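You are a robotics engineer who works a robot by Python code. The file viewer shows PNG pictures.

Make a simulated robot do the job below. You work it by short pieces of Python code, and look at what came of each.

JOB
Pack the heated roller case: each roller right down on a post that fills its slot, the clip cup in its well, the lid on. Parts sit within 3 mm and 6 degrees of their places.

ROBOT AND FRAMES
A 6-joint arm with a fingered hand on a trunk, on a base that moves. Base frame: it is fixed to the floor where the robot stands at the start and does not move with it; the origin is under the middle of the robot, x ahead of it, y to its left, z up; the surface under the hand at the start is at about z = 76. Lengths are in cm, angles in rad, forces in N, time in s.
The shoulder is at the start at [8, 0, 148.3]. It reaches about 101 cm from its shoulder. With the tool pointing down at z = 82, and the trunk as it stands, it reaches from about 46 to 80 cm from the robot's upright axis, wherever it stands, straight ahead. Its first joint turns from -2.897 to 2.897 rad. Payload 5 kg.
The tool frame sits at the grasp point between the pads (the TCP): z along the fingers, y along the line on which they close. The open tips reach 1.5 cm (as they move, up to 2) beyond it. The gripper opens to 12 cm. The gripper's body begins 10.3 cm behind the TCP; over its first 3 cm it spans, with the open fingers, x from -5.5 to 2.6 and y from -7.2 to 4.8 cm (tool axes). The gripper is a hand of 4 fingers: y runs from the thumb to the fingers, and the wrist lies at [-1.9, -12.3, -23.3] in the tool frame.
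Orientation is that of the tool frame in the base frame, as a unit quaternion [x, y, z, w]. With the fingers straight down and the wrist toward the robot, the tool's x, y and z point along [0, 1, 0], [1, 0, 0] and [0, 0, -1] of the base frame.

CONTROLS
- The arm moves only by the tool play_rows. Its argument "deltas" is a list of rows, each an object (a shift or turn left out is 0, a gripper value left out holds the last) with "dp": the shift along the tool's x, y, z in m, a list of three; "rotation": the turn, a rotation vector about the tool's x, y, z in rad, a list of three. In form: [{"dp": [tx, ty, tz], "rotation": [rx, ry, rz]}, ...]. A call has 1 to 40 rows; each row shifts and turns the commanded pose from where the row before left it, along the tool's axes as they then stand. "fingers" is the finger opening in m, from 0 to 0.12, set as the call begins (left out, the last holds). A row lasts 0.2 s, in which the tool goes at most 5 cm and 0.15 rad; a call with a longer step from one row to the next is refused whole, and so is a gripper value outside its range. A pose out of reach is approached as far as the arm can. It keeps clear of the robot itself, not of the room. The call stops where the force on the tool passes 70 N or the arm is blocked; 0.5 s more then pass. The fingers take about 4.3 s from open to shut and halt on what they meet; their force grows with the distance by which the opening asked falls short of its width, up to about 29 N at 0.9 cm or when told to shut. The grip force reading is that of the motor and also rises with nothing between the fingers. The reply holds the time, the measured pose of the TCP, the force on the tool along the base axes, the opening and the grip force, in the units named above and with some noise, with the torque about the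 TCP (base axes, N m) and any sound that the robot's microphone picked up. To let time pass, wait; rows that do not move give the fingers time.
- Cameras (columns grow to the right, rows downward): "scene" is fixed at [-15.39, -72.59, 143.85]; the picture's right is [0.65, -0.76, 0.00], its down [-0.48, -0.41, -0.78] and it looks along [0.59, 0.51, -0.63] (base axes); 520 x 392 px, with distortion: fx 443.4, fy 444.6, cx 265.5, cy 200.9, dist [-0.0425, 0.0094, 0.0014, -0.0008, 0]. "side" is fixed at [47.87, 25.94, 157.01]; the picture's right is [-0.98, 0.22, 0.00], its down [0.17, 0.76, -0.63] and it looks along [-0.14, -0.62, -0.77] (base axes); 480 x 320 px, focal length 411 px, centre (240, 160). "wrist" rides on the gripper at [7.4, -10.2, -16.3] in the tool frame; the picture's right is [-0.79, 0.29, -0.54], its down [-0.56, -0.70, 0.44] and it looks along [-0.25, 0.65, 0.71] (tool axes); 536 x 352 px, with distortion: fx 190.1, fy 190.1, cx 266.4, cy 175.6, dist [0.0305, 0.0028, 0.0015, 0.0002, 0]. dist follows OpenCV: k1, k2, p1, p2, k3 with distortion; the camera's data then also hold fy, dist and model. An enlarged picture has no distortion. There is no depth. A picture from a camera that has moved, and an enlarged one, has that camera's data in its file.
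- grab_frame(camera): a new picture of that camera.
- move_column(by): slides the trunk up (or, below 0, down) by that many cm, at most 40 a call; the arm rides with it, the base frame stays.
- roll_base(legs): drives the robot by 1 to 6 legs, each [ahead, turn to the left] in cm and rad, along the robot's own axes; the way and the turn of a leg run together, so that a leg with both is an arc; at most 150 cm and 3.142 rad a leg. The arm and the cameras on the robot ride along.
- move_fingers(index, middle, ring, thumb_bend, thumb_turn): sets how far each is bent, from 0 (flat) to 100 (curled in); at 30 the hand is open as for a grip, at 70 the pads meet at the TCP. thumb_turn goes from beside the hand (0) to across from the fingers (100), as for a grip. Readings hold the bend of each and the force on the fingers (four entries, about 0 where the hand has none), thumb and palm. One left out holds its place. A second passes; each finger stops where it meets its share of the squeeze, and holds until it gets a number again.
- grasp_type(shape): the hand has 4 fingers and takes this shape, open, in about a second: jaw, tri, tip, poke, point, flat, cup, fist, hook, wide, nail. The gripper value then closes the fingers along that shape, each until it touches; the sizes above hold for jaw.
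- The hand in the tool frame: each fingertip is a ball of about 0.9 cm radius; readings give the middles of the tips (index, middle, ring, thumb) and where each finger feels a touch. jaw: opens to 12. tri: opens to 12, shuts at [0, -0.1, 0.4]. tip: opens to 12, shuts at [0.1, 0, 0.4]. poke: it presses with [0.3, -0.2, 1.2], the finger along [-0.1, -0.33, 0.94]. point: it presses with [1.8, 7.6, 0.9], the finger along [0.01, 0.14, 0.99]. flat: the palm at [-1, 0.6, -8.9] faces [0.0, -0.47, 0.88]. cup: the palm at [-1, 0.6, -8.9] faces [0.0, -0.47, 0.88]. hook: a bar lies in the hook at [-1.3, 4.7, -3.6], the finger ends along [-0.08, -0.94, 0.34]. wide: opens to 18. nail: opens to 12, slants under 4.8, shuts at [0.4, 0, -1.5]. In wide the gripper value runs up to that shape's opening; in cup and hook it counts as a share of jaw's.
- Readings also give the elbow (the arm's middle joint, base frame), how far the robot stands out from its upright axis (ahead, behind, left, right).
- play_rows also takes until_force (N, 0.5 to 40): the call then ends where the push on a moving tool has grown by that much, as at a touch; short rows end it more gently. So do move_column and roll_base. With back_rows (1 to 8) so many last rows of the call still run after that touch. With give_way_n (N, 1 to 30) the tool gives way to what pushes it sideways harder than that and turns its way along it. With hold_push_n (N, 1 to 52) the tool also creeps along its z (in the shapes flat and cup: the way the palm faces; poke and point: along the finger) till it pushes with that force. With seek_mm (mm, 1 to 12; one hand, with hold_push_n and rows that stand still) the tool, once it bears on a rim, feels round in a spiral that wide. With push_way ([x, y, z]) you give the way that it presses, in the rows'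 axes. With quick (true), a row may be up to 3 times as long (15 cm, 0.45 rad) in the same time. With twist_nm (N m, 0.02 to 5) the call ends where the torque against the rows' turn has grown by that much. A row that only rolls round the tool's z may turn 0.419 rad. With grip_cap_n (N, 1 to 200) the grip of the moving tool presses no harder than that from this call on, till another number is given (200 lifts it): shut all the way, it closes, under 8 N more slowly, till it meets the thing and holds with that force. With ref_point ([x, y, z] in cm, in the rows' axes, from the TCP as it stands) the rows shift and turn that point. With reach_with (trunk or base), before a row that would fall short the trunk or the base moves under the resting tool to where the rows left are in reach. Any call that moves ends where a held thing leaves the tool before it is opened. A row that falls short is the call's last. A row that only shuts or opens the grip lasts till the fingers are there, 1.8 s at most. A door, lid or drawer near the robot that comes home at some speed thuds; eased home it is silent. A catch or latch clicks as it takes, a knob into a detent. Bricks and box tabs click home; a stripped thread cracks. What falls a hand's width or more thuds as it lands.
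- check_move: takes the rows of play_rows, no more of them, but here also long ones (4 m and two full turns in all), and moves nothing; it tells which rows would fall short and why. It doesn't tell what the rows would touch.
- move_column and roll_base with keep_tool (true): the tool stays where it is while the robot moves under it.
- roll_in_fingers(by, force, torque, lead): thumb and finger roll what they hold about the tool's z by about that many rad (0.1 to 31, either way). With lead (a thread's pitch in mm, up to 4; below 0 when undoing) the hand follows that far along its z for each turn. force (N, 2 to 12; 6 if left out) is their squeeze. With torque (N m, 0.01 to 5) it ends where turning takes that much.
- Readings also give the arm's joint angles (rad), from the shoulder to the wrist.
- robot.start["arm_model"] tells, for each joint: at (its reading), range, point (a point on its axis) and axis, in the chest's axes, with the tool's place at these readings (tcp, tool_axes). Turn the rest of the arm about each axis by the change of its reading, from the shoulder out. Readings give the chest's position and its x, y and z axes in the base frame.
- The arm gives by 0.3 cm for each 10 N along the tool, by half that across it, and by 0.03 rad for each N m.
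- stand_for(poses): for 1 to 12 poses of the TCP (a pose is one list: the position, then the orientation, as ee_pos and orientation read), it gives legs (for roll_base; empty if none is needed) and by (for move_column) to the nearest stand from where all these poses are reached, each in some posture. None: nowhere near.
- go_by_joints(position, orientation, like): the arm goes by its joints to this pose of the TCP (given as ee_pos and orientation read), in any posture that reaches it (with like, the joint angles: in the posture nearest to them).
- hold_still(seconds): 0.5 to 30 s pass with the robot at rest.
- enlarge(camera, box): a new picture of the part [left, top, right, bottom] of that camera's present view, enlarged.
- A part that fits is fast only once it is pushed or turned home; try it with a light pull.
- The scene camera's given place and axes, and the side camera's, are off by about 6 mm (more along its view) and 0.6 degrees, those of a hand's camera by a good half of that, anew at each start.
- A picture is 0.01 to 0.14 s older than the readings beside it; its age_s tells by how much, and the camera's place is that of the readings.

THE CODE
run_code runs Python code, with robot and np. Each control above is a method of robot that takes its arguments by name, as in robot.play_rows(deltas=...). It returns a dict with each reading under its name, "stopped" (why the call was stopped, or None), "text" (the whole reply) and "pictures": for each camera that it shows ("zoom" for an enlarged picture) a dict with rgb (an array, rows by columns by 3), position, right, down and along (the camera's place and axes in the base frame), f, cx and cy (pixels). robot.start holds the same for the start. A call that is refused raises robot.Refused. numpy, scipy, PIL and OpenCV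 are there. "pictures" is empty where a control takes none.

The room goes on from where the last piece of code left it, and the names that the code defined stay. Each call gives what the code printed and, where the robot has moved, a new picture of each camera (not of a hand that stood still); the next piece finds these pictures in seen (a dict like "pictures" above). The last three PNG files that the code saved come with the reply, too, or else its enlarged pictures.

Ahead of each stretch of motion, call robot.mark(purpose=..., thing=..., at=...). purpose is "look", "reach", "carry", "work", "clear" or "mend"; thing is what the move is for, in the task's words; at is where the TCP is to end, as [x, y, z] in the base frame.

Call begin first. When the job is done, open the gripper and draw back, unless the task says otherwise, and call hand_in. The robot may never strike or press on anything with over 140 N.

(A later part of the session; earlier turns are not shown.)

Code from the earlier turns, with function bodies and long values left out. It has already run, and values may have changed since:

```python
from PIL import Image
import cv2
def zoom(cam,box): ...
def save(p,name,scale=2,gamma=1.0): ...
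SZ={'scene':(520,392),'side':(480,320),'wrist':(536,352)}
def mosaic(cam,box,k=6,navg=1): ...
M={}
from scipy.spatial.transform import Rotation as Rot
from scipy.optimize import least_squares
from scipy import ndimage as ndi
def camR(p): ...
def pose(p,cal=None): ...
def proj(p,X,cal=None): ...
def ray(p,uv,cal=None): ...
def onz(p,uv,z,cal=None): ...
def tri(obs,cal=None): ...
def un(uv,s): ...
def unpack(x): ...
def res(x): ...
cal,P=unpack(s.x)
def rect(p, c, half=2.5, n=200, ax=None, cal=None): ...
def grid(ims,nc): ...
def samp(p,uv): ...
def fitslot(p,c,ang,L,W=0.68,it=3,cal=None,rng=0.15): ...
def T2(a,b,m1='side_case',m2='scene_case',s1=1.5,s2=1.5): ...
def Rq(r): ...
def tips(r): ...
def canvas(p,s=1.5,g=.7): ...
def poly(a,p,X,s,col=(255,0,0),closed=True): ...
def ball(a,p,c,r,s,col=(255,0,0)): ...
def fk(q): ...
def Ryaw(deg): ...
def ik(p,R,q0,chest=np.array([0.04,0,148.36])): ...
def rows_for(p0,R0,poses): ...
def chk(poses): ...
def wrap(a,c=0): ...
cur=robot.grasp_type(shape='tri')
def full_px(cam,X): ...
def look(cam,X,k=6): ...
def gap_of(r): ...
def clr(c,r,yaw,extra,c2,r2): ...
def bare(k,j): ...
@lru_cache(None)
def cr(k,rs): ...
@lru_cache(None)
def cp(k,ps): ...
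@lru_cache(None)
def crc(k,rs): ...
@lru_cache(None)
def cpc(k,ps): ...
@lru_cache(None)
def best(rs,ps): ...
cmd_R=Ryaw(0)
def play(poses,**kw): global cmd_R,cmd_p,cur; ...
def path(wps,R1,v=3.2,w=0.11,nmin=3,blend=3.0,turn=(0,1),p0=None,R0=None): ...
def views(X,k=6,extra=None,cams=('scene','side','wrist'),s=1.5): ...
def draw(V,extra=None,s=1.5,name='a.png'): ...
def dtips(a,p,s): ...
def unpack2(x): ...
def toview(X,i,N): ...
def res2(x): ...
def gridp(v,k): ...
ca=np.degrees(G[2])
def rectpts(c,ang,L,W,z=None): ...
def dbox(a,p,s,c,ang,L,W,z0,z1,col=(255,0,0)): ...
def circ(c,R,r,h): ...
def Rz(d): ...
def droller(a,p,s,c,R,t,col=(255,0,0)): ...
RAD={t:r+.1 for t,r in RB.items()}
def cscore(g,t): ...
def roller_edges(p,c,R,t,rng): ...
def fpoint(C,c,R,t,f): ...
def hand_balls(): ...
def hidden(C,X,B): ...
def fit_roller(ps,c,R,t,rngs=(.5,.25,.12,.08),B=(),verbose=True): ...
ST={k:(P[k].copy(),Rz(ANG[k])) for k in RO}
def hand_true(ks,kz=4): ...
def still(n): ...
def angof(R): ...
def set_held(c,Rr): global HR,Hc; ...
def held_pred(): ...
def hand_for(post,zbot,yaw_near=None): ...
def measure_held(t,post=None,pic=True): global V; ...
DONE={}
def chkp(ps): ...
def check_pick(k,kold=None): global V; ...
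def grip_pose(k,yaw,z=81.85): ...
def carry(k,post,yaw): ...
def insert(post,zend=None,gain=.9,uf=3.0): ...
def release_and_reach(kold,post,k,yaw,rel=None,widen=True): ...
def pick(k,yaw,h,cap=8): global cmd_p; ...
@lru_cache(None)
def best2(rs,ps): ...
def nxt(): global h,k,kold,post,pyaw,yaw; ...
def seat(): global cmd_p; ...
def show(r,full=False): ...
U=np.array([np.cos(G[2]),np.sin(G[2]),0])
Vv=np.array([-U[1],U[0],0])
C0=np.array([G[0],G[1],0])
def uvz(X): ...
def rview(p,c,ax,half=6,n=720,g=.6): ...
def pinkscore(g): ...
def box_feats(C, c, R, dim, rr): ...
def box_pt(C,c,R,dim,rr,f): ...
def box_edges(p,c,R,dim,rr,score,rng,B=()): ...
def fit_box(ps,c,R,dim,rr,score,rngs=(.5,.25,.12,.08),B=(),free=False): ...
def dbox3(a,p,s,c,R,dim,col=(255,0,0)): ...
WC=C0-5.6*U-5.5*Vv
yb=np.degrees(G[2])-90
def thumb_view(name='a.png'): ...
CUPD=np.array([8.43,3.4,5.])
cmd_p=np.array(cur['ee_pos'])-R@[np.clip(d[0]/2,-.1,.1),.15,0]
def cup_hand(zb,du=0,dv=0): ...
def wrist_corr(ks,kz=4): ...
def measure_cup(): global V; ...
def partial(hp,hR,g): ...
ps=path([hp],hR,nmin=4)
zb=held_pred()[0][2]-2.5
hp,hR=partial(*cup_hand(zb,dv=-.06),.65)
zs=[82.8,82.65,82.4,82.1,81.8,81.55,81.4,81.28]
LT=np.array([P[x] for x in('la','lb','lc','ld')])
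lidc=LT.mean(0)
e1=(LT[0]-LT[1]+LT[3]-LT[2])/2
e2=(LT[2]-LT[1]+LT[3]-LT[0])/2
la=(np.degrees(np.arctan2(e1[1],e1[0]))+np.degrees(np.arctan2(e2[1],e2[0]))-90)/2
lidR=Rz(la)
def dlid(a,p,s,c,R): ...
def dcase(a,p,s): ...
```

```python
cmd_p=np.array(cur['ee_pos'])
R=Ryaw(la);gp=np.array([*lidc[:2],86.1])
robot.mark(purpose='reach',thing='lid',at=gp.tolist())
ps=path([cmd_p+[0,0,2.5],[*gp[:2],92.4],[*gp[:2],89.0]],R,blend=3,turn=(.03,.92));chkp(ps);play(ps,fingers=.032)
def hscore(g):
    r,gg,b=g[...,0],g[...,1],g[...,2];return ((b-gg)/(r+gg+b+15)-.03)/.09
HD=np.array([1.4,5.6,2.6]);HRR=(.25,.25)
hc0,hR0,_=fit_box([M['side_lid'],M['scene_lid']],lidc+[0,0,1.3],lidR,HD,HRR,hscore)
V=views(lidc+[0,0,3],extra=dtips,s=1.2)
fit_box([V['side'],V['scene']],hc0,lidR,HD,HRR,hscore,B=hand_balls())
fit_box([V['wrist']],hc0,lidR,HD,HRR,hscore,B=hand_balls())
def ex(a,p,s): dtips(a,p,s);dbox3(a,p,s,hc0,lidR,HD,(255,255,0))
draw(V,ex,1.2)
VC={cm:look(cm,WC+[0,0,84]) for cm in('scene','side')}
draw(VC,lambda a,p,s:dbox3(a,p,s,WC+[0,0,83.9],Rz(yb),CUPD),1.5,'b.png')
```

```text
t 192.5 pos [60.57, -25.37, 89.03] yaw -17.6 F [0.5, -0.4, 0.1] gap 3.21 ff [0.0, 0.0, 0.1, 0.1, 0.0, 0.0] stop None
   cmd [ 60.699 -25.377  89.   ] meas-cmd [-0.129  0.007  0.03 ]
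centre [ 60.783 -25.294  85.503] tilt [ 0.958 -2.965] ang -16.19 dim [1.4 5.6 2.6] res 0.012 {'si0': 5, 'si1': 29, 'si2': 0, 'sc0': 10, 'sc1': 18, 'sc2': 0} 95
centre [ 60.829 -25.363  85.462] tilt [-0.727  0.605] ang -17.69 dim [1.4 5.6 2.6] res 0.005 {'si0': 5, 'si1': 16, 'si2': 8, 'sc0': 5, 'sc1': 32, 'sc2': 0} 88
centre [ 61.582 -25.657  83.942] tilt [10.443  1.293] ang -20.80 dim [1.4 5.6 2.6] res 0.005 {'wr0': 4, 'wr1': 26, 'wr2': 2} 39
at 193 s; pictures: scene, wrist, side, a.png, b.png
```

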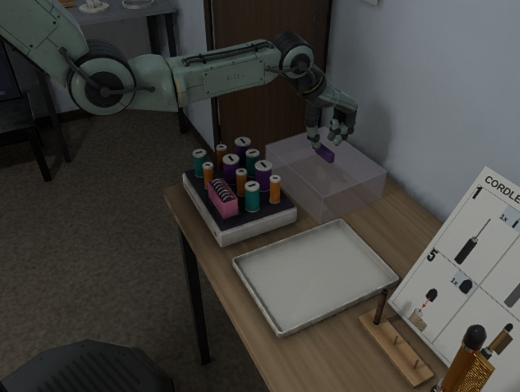

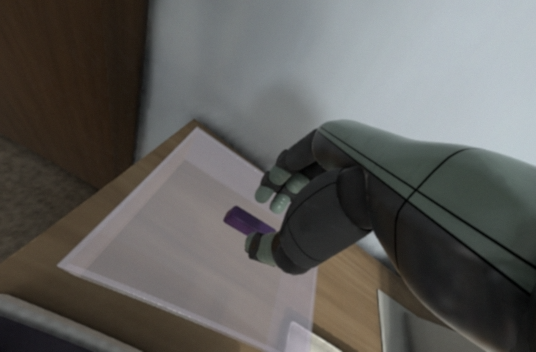

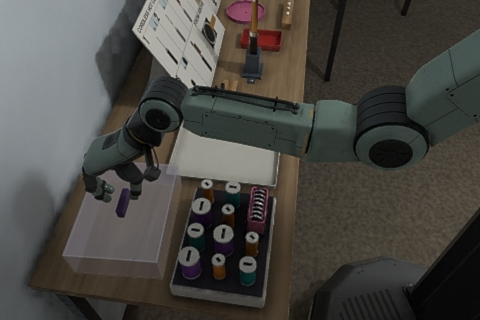

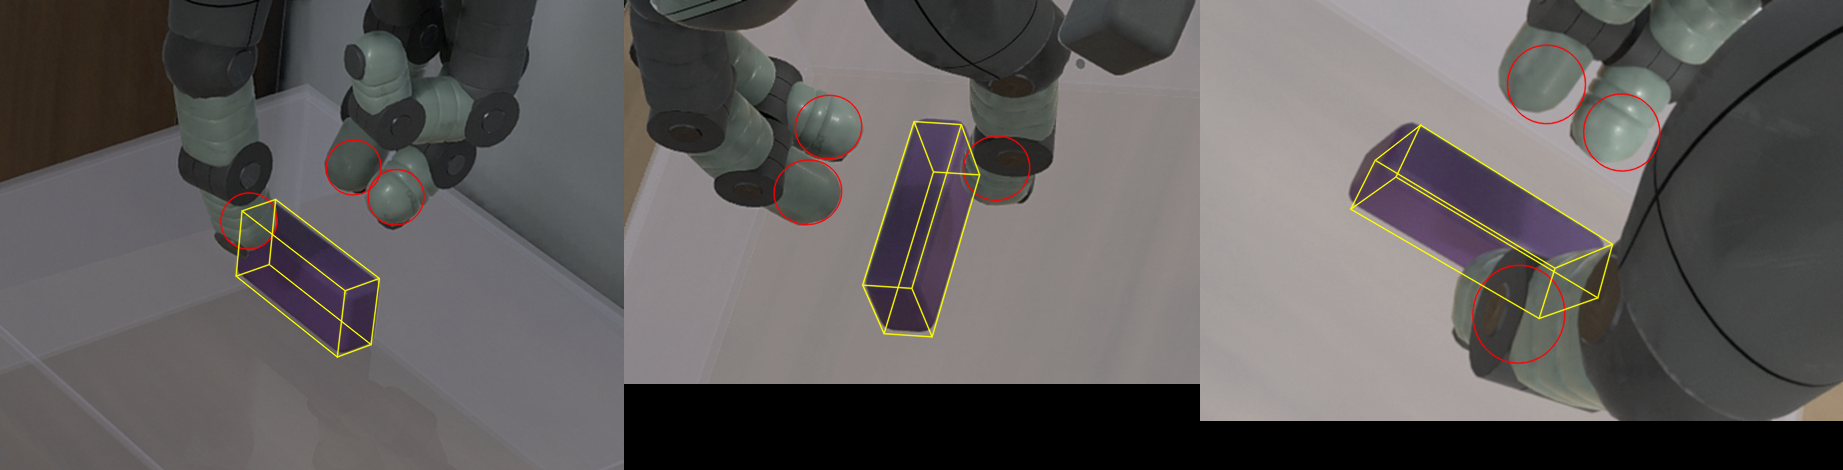

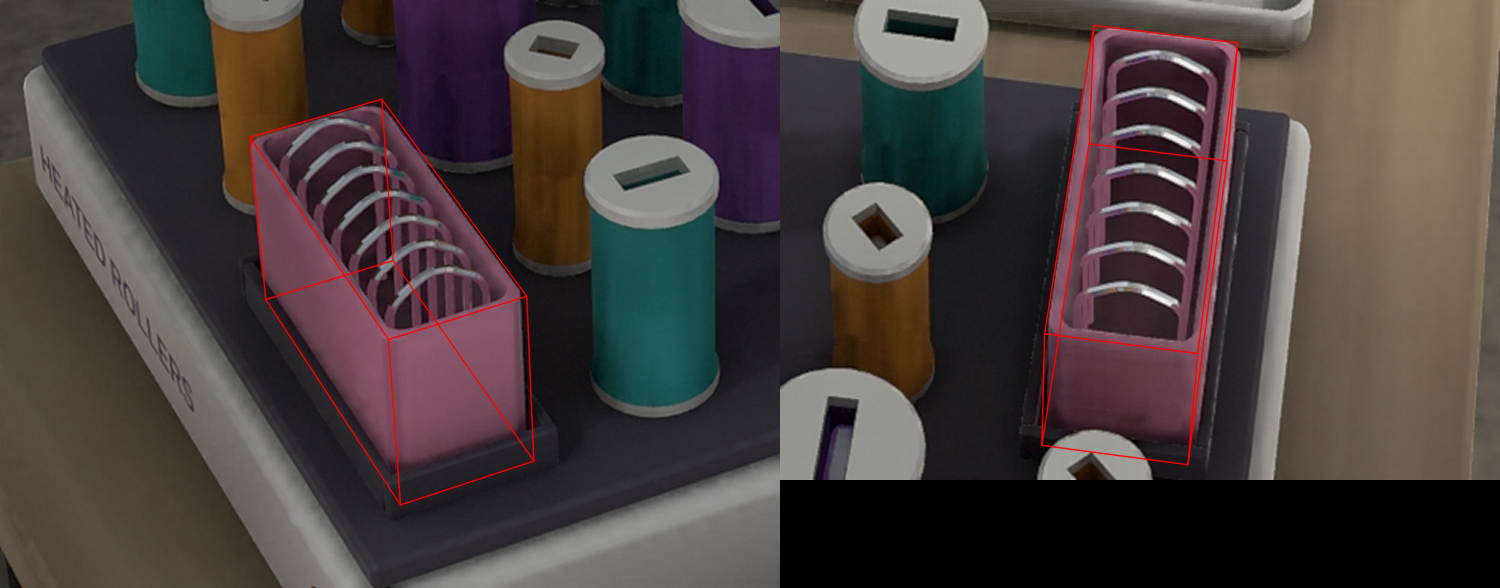

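```python
LD=np.array([18.55,23.95,8.05])
def lid_views(c,R):
    X=np.array([c+R@(np.array([i,j,k_])*(LD/2+1)) for i in(1,-1) for j in(1,-1) for k_ in(1,-1)]);o={}
    for cm in('scene','side'):
        uv=full_px(cm,X);W,H=SZ[cm];o[cm]=mosaic(cm,[max(0,uv[:,0].min()),max(0,uv[:,1].min()),min(W,uv[:,0].max()),min(H,uv[:,1].max())])
    return o
def lid_edges(p,c,R,dim,rng):
    C=pose(p)[0];out=[];l=R.T@(C-c);h=dim/2
    for ax in range(3):
        i,j=[a for a in range(3) if a!=ax]
        for si in(1,-1):
            for sj in(1,-1):
                if (si*l[i]>h[i])==(sj*l[j]>h[j]): continue
                for t in np.linspace(-h[ax]+1,h[ax]-1,int(h[ax]*1.5)):
                    f=(ax,i,j,si,sj,t);X,Tn,N=box_pt(C,c,R,dim,(.03,.03),f);sc=p['f']/np.linalg.norm(C-X)
                    uv=proj(p,X);tv=proj(p,X+.5*Tn)-uv;tn=tv/np.linalg.norm(tv);n=np.array([-tn[1],tn[0]])
                    if n@(proj(p,X+.1*N)-uv)<0:n=-n
                    ss=np.arange(-rng*sc-4,rng*sc+4.01,.5);pts=uv+ss[:,None,None]*n+np.linspace(-1,1,11)[None,:,None]*tv
                    if pts.min()<4 or pts[...,0].max()>p['rgb'].shape[1]-5 or pts[...,1].max()>p['rgb'].shape[0]-5: continue
                    g=samp(p,pts).mean(1);d=ndi.gaussian_filter1d(g,1.5,axis=0,order=1);m=np.linalg.norm(d,axis=1)
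                    q=(g[:,2]-g[:,1])/(g.sum(1)+20)
                    cand=[a for a in range(6,len(ss)-6) if m[a]>=m[a-1] and m[a]>m[a+1] and m[a]>1.0 and q[a-5]-q[a+5]>.004 and q[a-5]>-.02]
                    if not cand: continue
                    a=max(cand,key=lambda a:(q[a-5]-q[a+5])*np.exp(-(ss[a]/sc/rng)**2))
                    off=.5*(m[a-1]-m[a+1])/(m[a-1]-2*m[a]+m[a+1]);out.append((p,f,uv+(ss[a]+.5*off)*n,n,sc))
    return out
def fit_lid(VV,c,R,rngs=(.8,.4,.2,.1),free=False):
    ps=list(VV.values());c=np.array(c,float);dim=LD.copy();PS={id(p):pose(p) for p in ps}
    for rng in rngs:
        E=[e for p in ps for e in lid_edges(p,c,R,dim,rng)]
        def f(v):
            RR=Rot.from_rotvec(v[3:6]).as_matrix()@R;o=[]
            for p,ft,uv,n,sc in E:
                C,Rc=PS[id(p)];Y=(box_pt(C,c+v[:3],RR,dim+(v[6:] if free else 0),(.03,.03),ft)[0]-C)@Rc
                o.append(((p['f']*Y[0]/Y[2]+p['cx']-uv[0])*n[0]+(p['f']*Y[1]/Y[2]+p['cy']-uv[1])*n[1])/sc)
            return np.array(o)
        s=least_squares(f,np.zeros(9 if free else 6),loss='soft_l1' if rng>.3 else 'cauchy',f_scale=.03,max_nfev=20);c=c+s.x[:3];R=Rot.from_rotvec(s.x[3:6]).as_matrix()@R
        if free: dim=dim+s.x[6:]
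    cnt={}
    for e,i in zip(E,np.abs(s.fun)<.04): kk=e[0]['cam'][:2]+str(e[1][0]);cnt[kk]=cnt.get(kk,0)+int(i)
    print('lid centre',c,'bottom uvz',uvz(c-R[:,2]*dim[2]/2),'tilt u,v',np.degrees([R[:,2]@U,R[:,2]@Vv]),'dang %.2f'%(angof(R)-ca),'dim',dim,'res %.3f'%np.median(np.abs(s.fun)),cnt,len(E))
    return c,R,dim
lc,lR,LD=fit_lid({'a':M['side_lid'],'b':M['scene_lid']},lidc-[0,0,4.03],lidR,rngs=(.3,.15,.1),free=True)
VL=lid_views(lc,lR);fit_lid(VL,lc+[.3,-.3,.2],Rz(la+1))
R=Ryaw(angof(lR));gp=np.array([*lc[:2],86.1])
cmd_p=np.array(cur['ee_pos'])-R@[.1,0,0]
play(path([gp],R,v=1.3));assert np.linalg.norm(cur['wrist_force'])<3
play(still(1),fingers=0.0,grip_cap_n=18);print(cur['fingertips'],cur.get('touch'))
def measure_lid(rngs=(.8,.4,.2,.1)):
    global VL
    c,Rr=held_pred();VL=lid_views(c,Rr);c,Rr,_=fit_lid(VL,c,Rr,rngs);set_held(c,Rr)
    draw(VL,lambda a,p,s:dbox3(a,p,s,c,Rr,LD),1.0);return c,Rr
set_held(lc,lR);c,Rr=measure_lid()
```

```text
lid centre [ 60.741 -25.36   80.349] bottom uvz [22.048 -2.305 76.465] tilt u,v [ 0.063 -0.007] dang 4.11 dim [18.566 24.031  7.768] res 0.005 {'si0': 13, 'si1': 18, 'si2': 4, 'sc0': 24, 'sc1': 36, 'sc2': 5} 105
lid centre [ 60.748 -25.352  80.348] bottom uvz [22.052 -2.295 76.464] tilt u,v [ 0.047 -0.003] dang 4.12 dim [18.566 24.031  7.768] res 0.003 {'sc0': 21, 'sc1': 25, 'sc2': 3, 'si0': 7, 'si1': 12, 'si2': 1} 79
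t 193.5 pos [60.85, -25.2, 86.15] yaw -17.6 F [0.2, -1.3, 0.3] gap 3.21 ff [0.1, 0.0, 0.0, 0.1, 0.0, 0.1] stop None
   cmd [ 60.741 -25.36   86.1  ] meas-cmd [0.109 0.16  0.05 ]
t 195.2 pos [60.8, -25.18, 86.12] yaw -17.5 F [-0.1, 0.7, -0.3] gap 1.16 ff [7.5, 8.6, 0.0, 0.0, 16.5, 0.1] stop None
    {'mean force': [0.13, 0.01, 0.13]}
   cmd [ 60.741 -25.36   86.1  ] meas-cmd [0.059 0.18  0.02 ]
[[1.07, 1.38, 0.42], [-1.09, 1.54, 0.53], [-3.37, -0.79, -7.11], [0.05, -1.62, 0.24]] [[1.07, 0.78, 0.42], [-1.1, 0.74, 0.52], None, [0.05, -0.91, 0.25]]
lid centre [ 60.649 -25.315  80.346] bottom uvz [21.947 -2.297 76.462] tilt u,v [ 0.055 -0.005] dang 4.19 dim [18.566 24.031  7.768] res 0.003 {'sc0': 18, 'sc1': 24, 'sc2': 3, 'si0': 4, 'si1': 12, 'si2': 1} 70
at 195 s; pictures: scene, wrist, side, a.png
```

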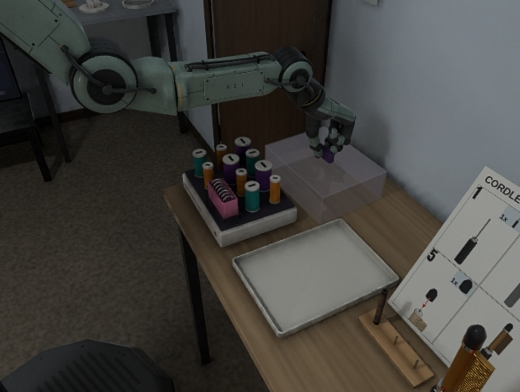

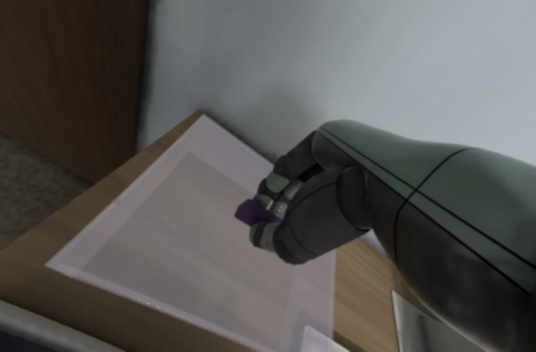

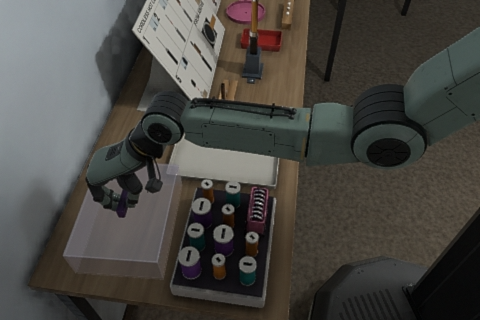

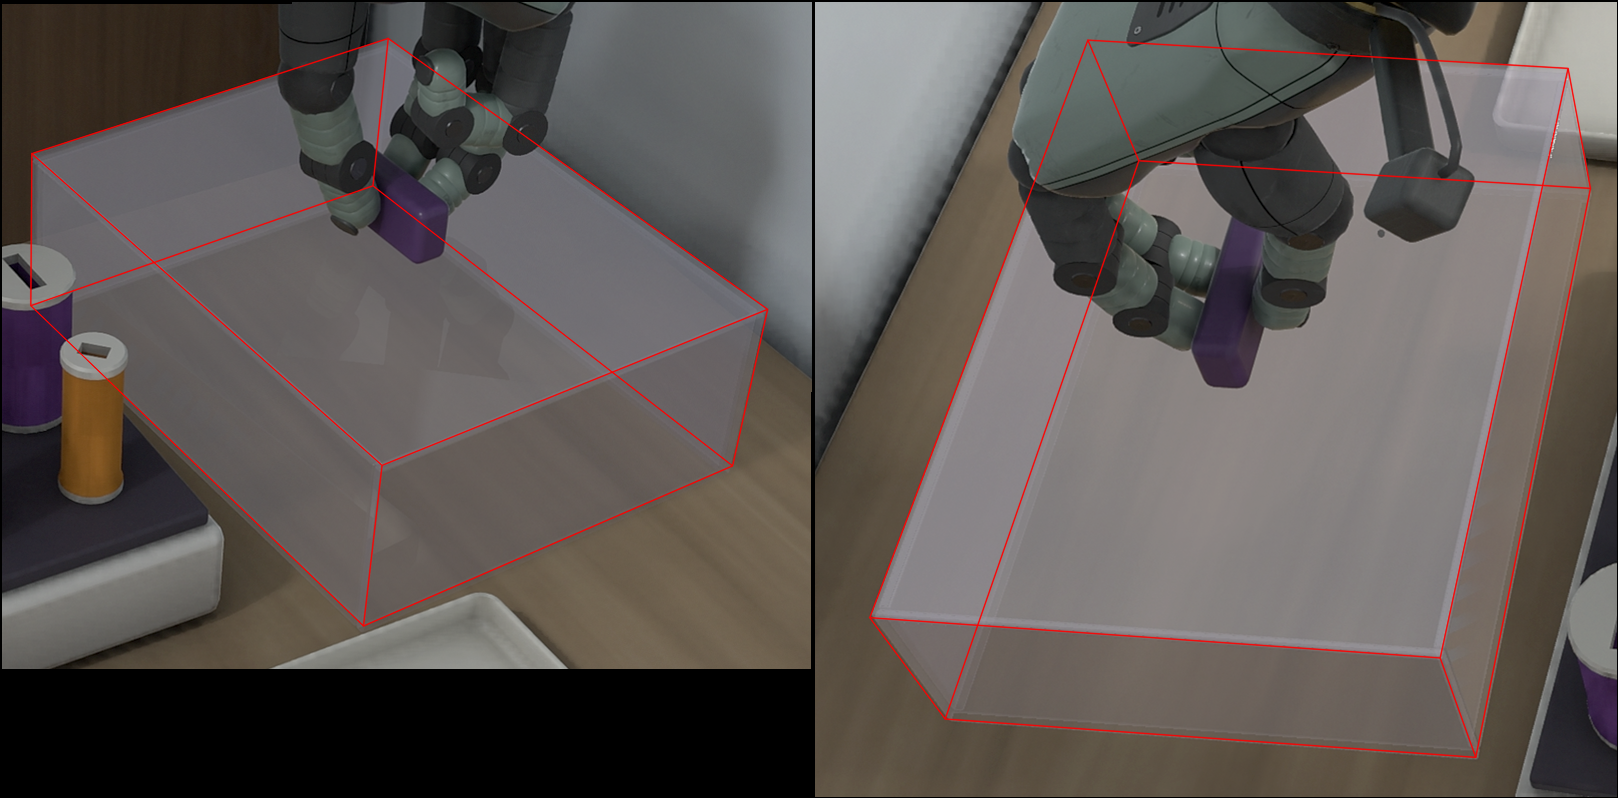

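```python
LZ=80.346-76.2   # model centre over the true rim
def lid_hand(zb):
    R=Rz(ca)@HR.T;return C0+[0,0,zb+LZ]-R@Hc,R
robot.mark(purpose='carry',thing='lid',at=lid_hand(80.6)[0].tolist())
hp,hR=lid_hand(88.5);p1=cmd_p+[0,0,9]
ps=path([p1],cmd_R,v=2.0);chkp(ps+path([[*p1[:2],99.5],[*hp[:2],99.5],hp],hR,p0=p1,v=2.4));play(ps);print(cur['fingertips'],cur.get('touch'),cur['ft_torque'])
c,Rr=measure_lid()
```

```text
t 196.8 pos [60.77, -25.28, 94.97] yaw -17.7 F [0.5, -0.8, -1.9] gap 1.19 ff [8.1, 8.4, 0.0, 0.1, 16.6, 0.0] stop None
   cmd [ 60.741 -25.36   95.1  ] meas-cmd [ 0.029  0.08  -0.13 ]
[[1.07, 1.38, 0.42], [-1.16, 1.36, 0.46], [-3.25, -0.6, -7.81], [0.03, -1.53, 0.29]] [[1.07, 0.81, 0.39], [-1.21, 0.62, 0.49], None, [0.0, -0.82, 0.27]] [0.03, -0.03, 0.01]
lid centre [ 60.562 -25.176  89.118] bottom uvz [21.882 -2.125 85.235] tilt u,v [-0.937 -1.11 ] dang 3.57 dim [18.566 24.031  7.768] res 0.025 {'sc0': 7, 'sc1': 31, 'sc2': 1, 'si0': 12, 'si1': 13, 'si2': 6} 103
at 197 s; pictures: scene, wrist, side, a.png
```

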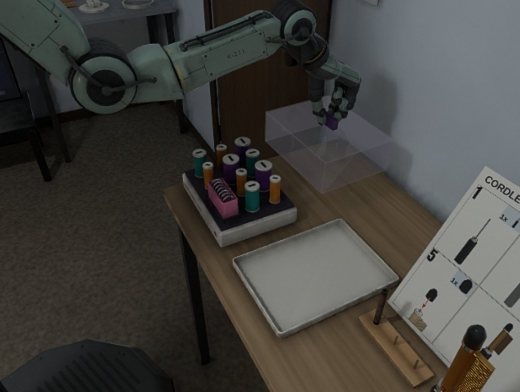

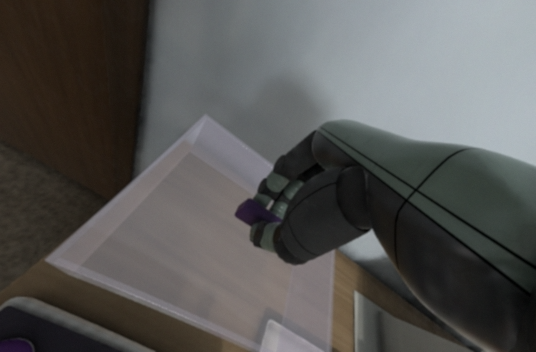

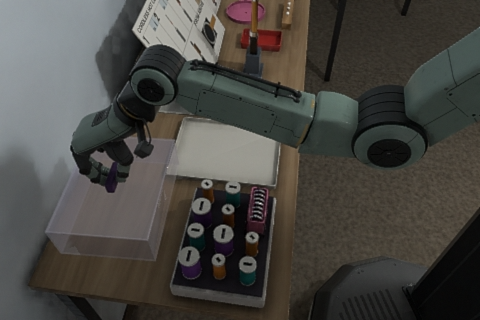

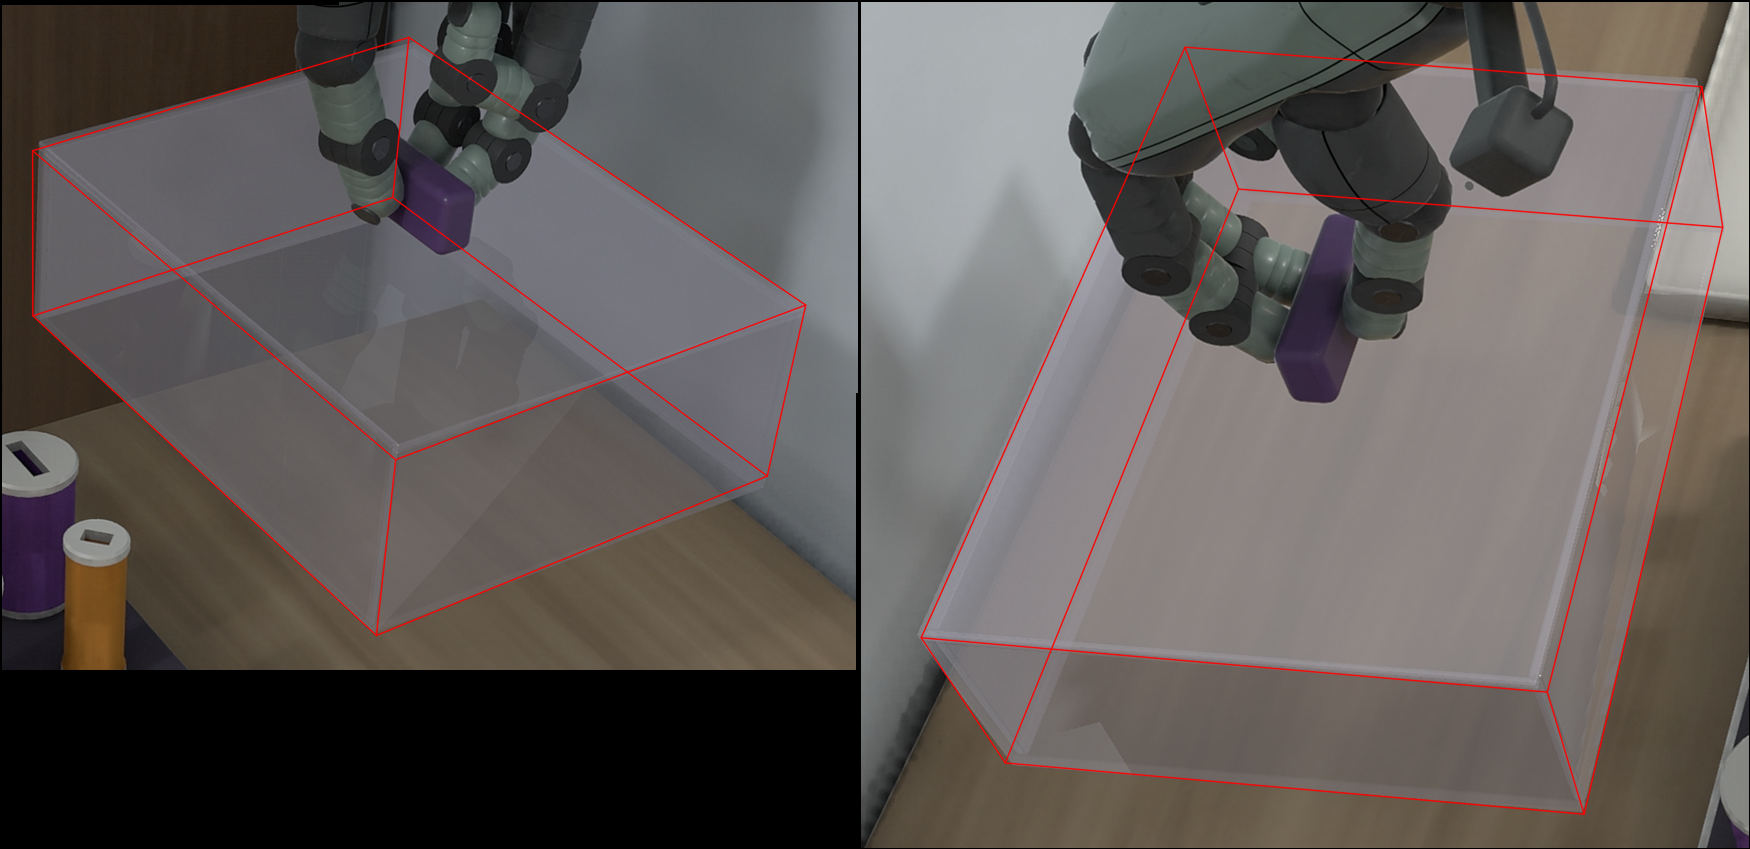

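```python
def lid_from_corners(cs,c,R):
    def X(c,R,s): return c+R@np.array([s[0]*LD[0]/2,s[1]*LD[1]/2,LD[2]/2 if s[2]>0 else -LZ])
    def f(v): return np.concatenate([proj(VL[cm],X(c+v[:3],Rot.from_rotvec(v[3:]).as_matrix()@R,s))-(np.array(uv,float)-[VL['scene']['rgb'].shape[1] if cm=='side' else 0,0]) for cm,s,uv in cs])
    s=least_squares(f,np.zeros(6),loss='soft_l1');c=c+s.x[:3];R=Rot.from_rotvec(s.x[3:]).as_matrix()@R
    print('corners',c,'rim uvz',uvz(c-R[:,2]*LZ),np.degrees([R[:,2]@U,R[:,2]@Vv]),angof(R)-ca,s.fun.round(1));return c,R
c,Rr=lid_from_corners([('scene',(-1,1,1),(39,141)),('scene',(-1,-1,1),(397,444)),('scene',(1,-1,1),(806,313)),('scene',(1,-1,-1),(765,487)),('side',(1,1,1),(918,635)),('side',(-1,1,1),(1539,688)),('side',(-1,-1,1),(1696,78)),('side',(-1,1,-1),(1584,813))],c,Rr)
c,Rr,_=fit_lid(VL,c,Rr,(.15,.1));set_held(c,Rr);draw(VL,lambda a,p,s:dbox3(a,p,s,c,Rr,LD),1.0);print(Rq(cur)[:,2])
```

```text
corners [ 60.56  -25.246  89.215] rim uvz [21.777 -2.229 85.07 ] [ 0.909 -0.517] 3.0977129481655297 [-1.9  0.4 -0.2  1.9  1.8 -4.9 -1.   0.4 -0.3  3.6 -2.9 -0.7  2.3 -0.6 -0.2 -0.3]
lid centre [ 60.6   -25.197  89.268] bottom uvz [21.823 -2.178 85.384] tilt u,v [ 0.575 -0.41 ] dang 2.79 dim [18.566 24.031  7.768] res 0.019 {'sc0': 10, 'sc1': 13, 'sc2': 6, 'si0': 9, 'si1': 15, 'si2': 1} 77
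[-0.004  0.002 -1.   ]
at 197 s; pictures: a.png
```

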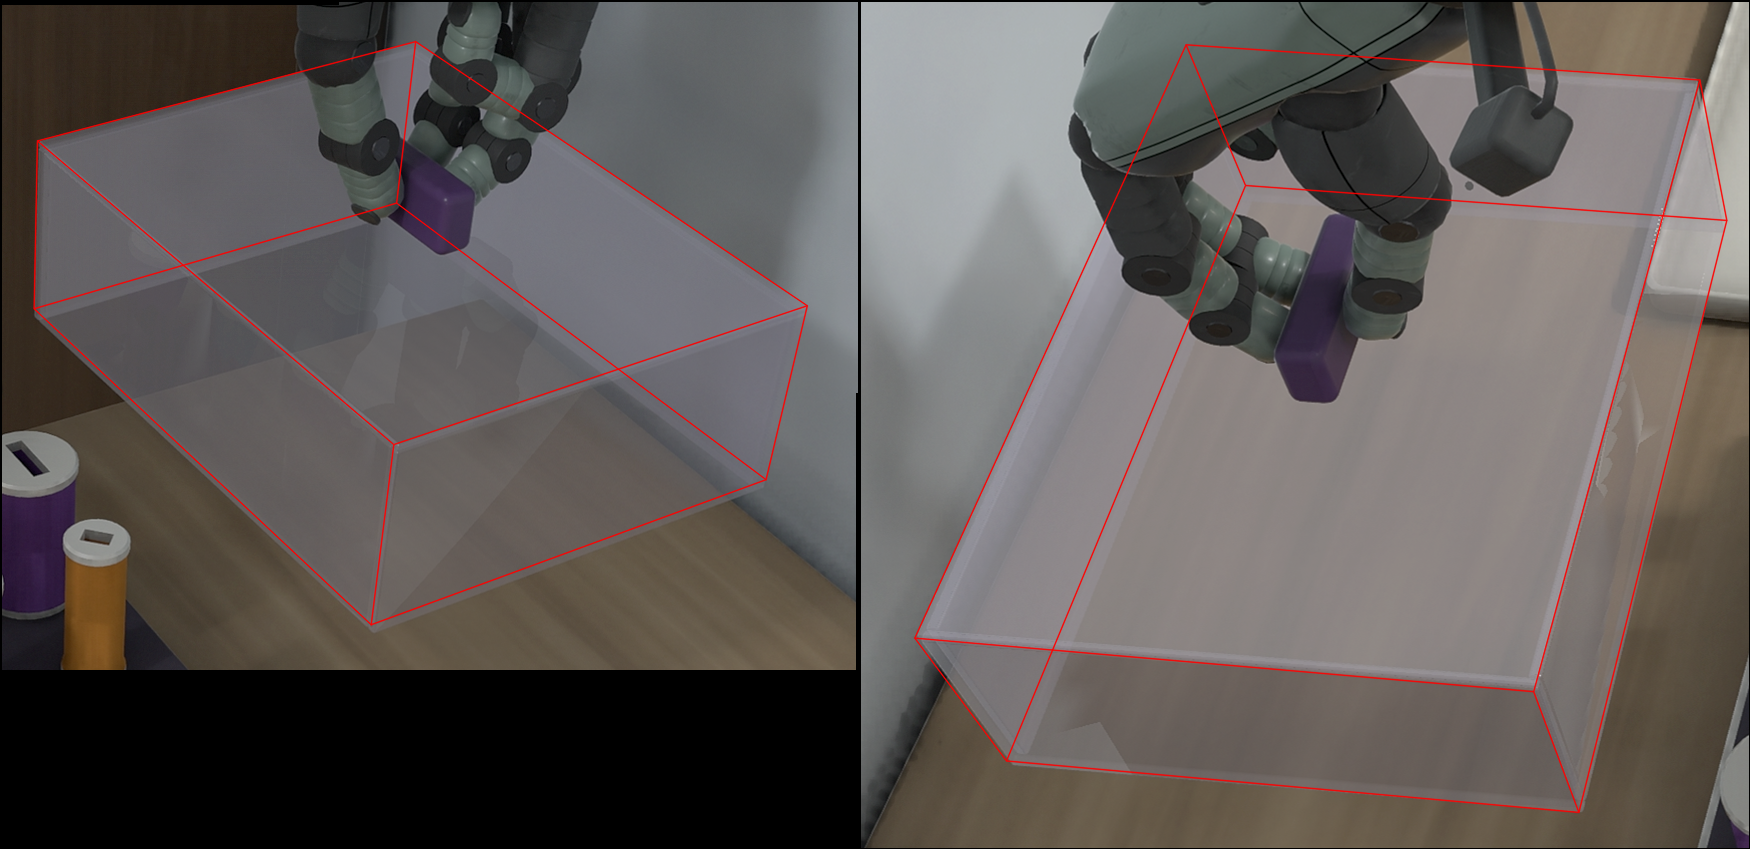

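```python
c=c-Rr[:,2]*(8.03-LD[2])/2;LD[2]=8.03;LZ=LD[2]/2
c,Rr,_=fit_lid(VL,c,Rr,(.25,.15,.1));set_held(c,Rr)
hp,hR=lid_hand(82.4);zt=lid_hand(89.6)[0][2]
ps=path([[*cmd_p[:2],zt],[*hp[:2],zt],hp],hR,v=2.0,blend=2.5,turn=(.05,.6));chkp(ps)
# least gap between the lid's walls and any roller along the way
gmin=9
for (p_,R_),(q_,_) in zip(ps[:-1],ps[1:]):
    for t_ in np.linspace(0,1,6):
        cc=p_+t_*(q_-p_)+R_@Hc;RR=R_@HR
        for kk in DONE:
            l=RR.T@(ST[kk][0]-cc);e=np.abs(l[:2])-(LD[:2]/2-.15);dh=max(0,(np.linalg.norm(np.maximum(e,0)) if e.max()>0 else -e.max())-.15-RAD[kk[0]])
            gmin=min(gmin,np.hypot(dh,max(0,-LZ-l[2])))
print(len(ps),'least gap',gmin);assert gmin>1.1
play(ps)
c,Rr=measure_lid((.6,.3,.15,.1))
```

```text
lid centre [ 60.595 -25.261  89.108] bottom uvz [21.843 -2.208 85.094] tilt u,v [ 0.53 -0.85] dang 3.20 dim [18.566 24.031  8.03 ] res 0.017 {'sc0': 23, 'sc1': 26, 'sc2': 6, 'si0': 20, 'si1': 21, 'si2': 7} 116
21 least gap 1.546836443952915
t 201.3 pos [41.35, -15.05, 92.43] yaw -20.6 F [0.5, -0.3, -2.2] gap 1.22 ff [7.9, 8.7, 0.0, 0.1, 16.7, 0.1] stop None
   cmd [ 41.211 -15.105  92.408] meas-cmd [0.139 0.055 0.022]
lid centre [ 41.131 -15.117  86.316] bottom uvz [ 0.008  0.112 82.303] tilt u,v [ 0.593 -1.558] dang 0.37 dim [18.566 24.031  8.03 ] res 0.021 {'sc0': 15, 'sc1': 12, 'sc2': 10, 'si0': 9, 'si1': 21, 'si2': 9} 114
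at 201 s; pictures: scene, wrist, side, a.png
```

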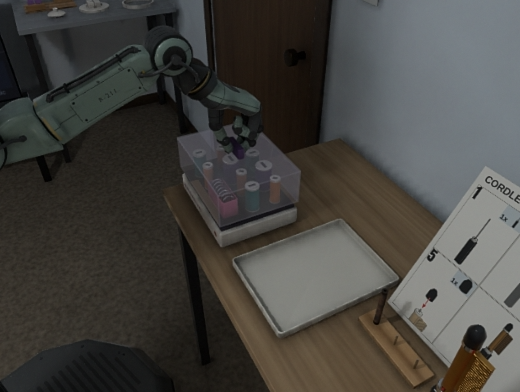

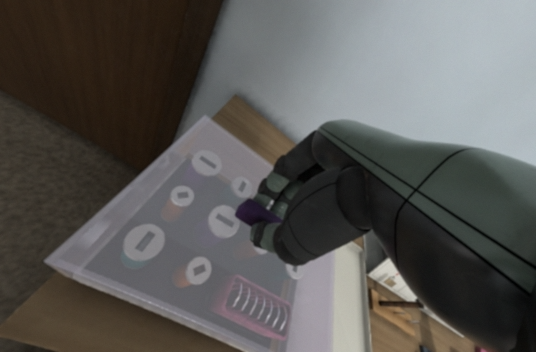

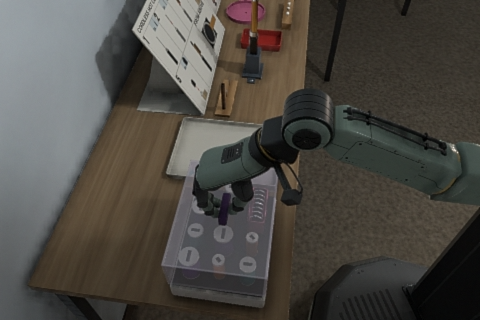

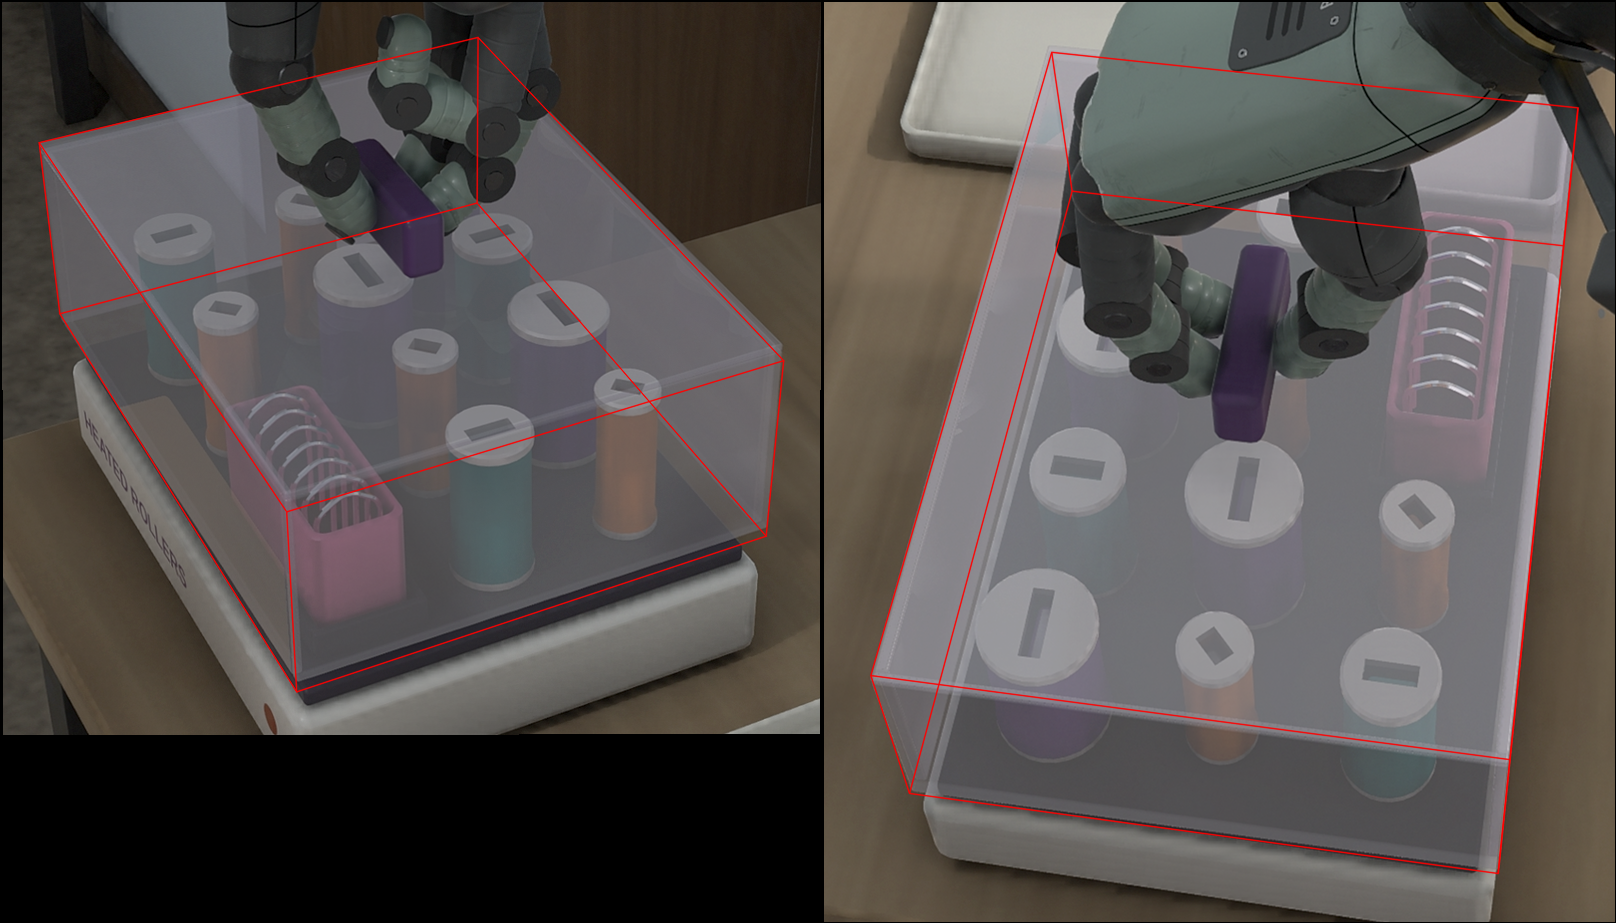

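```python
c,Rr=lid_from_corners([('scene',(-1,1,1),(39,143)),('scene',(-1,-1,1),(287,492)),('scene',(1,-1,1),(783,345)),('scene',(-1,-1,-1),(298,682)),('scene',(1,-1,-1),(768,524)),('side',(1,-1,1),(1051,45)),('side',(1,1,1),(871,677)),('side',(-1,1,1),(1509,759))],c,Rr)
c,Rr,_=fit_lid(VL,c,Rr,(.15,.1,.08))
def corner_crops(c,R):
    ims=[]
    for cm,ss in(('scene',[(-1,1,1),(-1,-1,1),(1,-1,1),(-1,1,-1),(-1,-1,-1),(1,-1,-1)]),('side',[(1,-1,1),(-1,-1,1),(1,1,1),(-1,1,1),(1,1,-1),(-1,1,-1)])):
        p=VL[cm]
        for s_ in ss:
            X=c+R@(np.array(s_)*LD/2);uv=proj(p,X);a=cv2.getRectSubPix(p['rgb'],(75,75),(float(uv[0]),float(uv[1]))).astype(float)
            a=np.clip((a-a.min())/(np.ptp(a)+1)*255,0,255).astype(np.uint8);a=cv2.resize(a,None,fx=4,fy=4,interpolation=cv2.INTER_CUBIC);cv2.circle(a,(150,150),4,(255,0,0),1);ims.append(a)
    Image.fromarray(grid(ims,6)).save('b.png')
corner_crops(c,Rr)
```

```text
corners [ 41.092 -15.203  86.618] rim uvz [-0.012 -0.097 82.603] [0.806 0.082] 0.4655133007999126 [-0.7 -0.7 -1.2  2.5  1.6  0.1 -0.3 -1.3  1.3  1.9 -2.4 -3.6 -0.2  0.6  0.7  0.6]
lid centre [ 41.127 -15.114  86.597] bottom uvz [-0.008 -0.011 82.582] tilt u,v [0.756 0.217] dang 0.30 dim [18.566 24.031  8.03 ] res 0.009 {'sc0': 8, 'sc1': 17, 'sc2': 12, 'si0': 9, 'si1': 34, 'si2': 6} 97
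at 201 s; pictures: b.png
```

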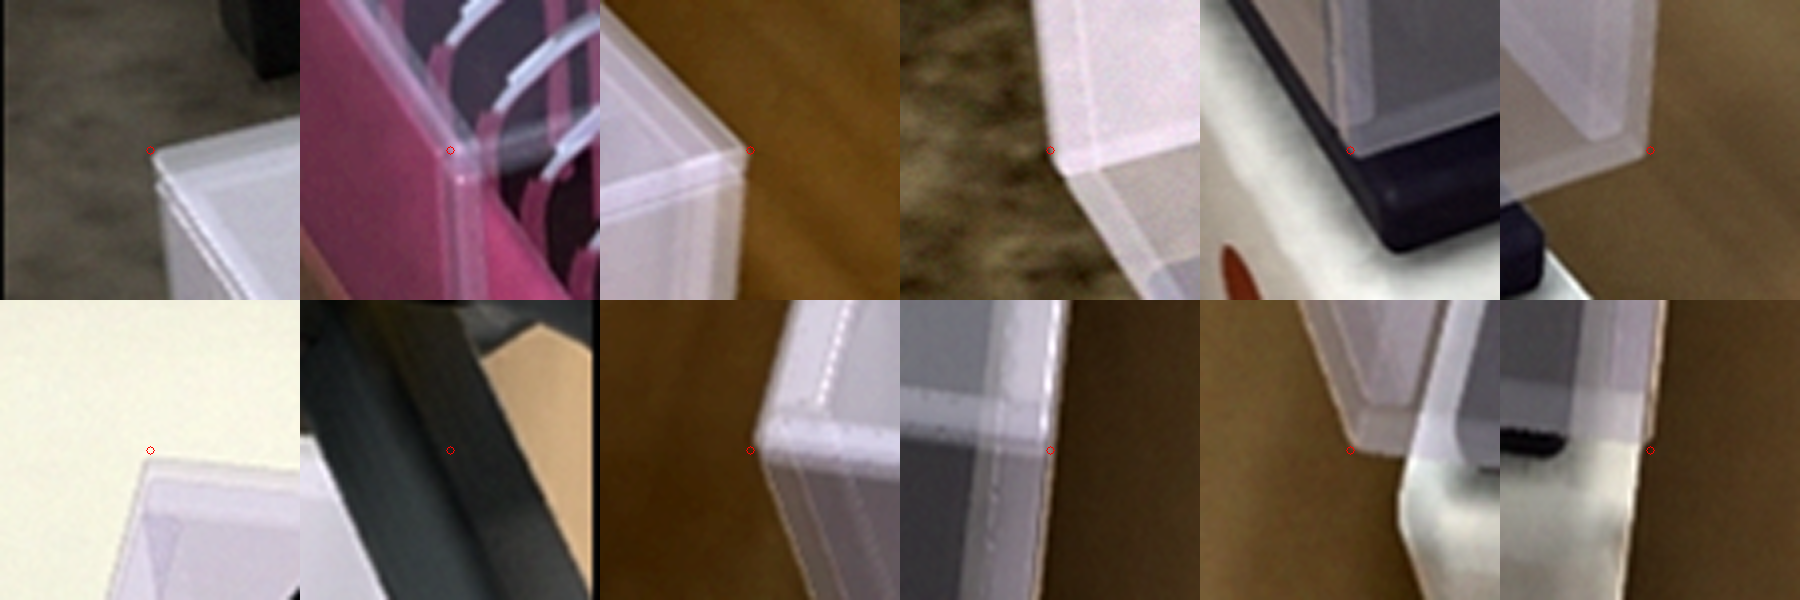

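```python
set_held(c,Rr);zb=c[2]-LZ
hp,hR=partial(*lid_hand(zb),.6)
zs=[82.3,81.95,81.6,81.3,81.05,80.85,80.7,80.58,80.48,80.38]
play([(hp+[0,0,z-zb],hR) for z in zs],until_force=6);print(cur['ft_torque'])
c,Rr=held_pred();c[2]=max(c[2],80.62+LZ);set_held(c,Rr)
c,Rr=measure_lid((.25,.15,.1,.08));corner_crops(c,Rr)
```

```text
t 203.9 pos [41.38, -15.14, 90.62] yaw -20.6 F [0.2, 0.0, -1.6] gap 1.21 ff [7.9, 8.3, 0.1, 0.0, 16.4, 0.0] stop stopped in row 10: the force on the tool changed by as much as was asked; the commanded pose now lies on the row's line, as far along as the tool got
   cmd [ 41.38 -15.14  90.62] meas-cmd [0. 0. 0.]
[-0.01, -0.02, -0.02]
lid centre [ 41.137 -15.192  84.716] bottom uvz [ 0.082 -0.049 80.701] tilt u,v [ 0.011 -0.21 ] dang 0.37 dim [18.566 24.031  8.03 ] res 0.008 {'sc0': 21, 'sc1': 16, 'sc2': 9, 'si0': 14, 'si1': 32, 'si2': 12} 116
at 204 s; pictures: scene, wrist, side, a.png, b.png
```

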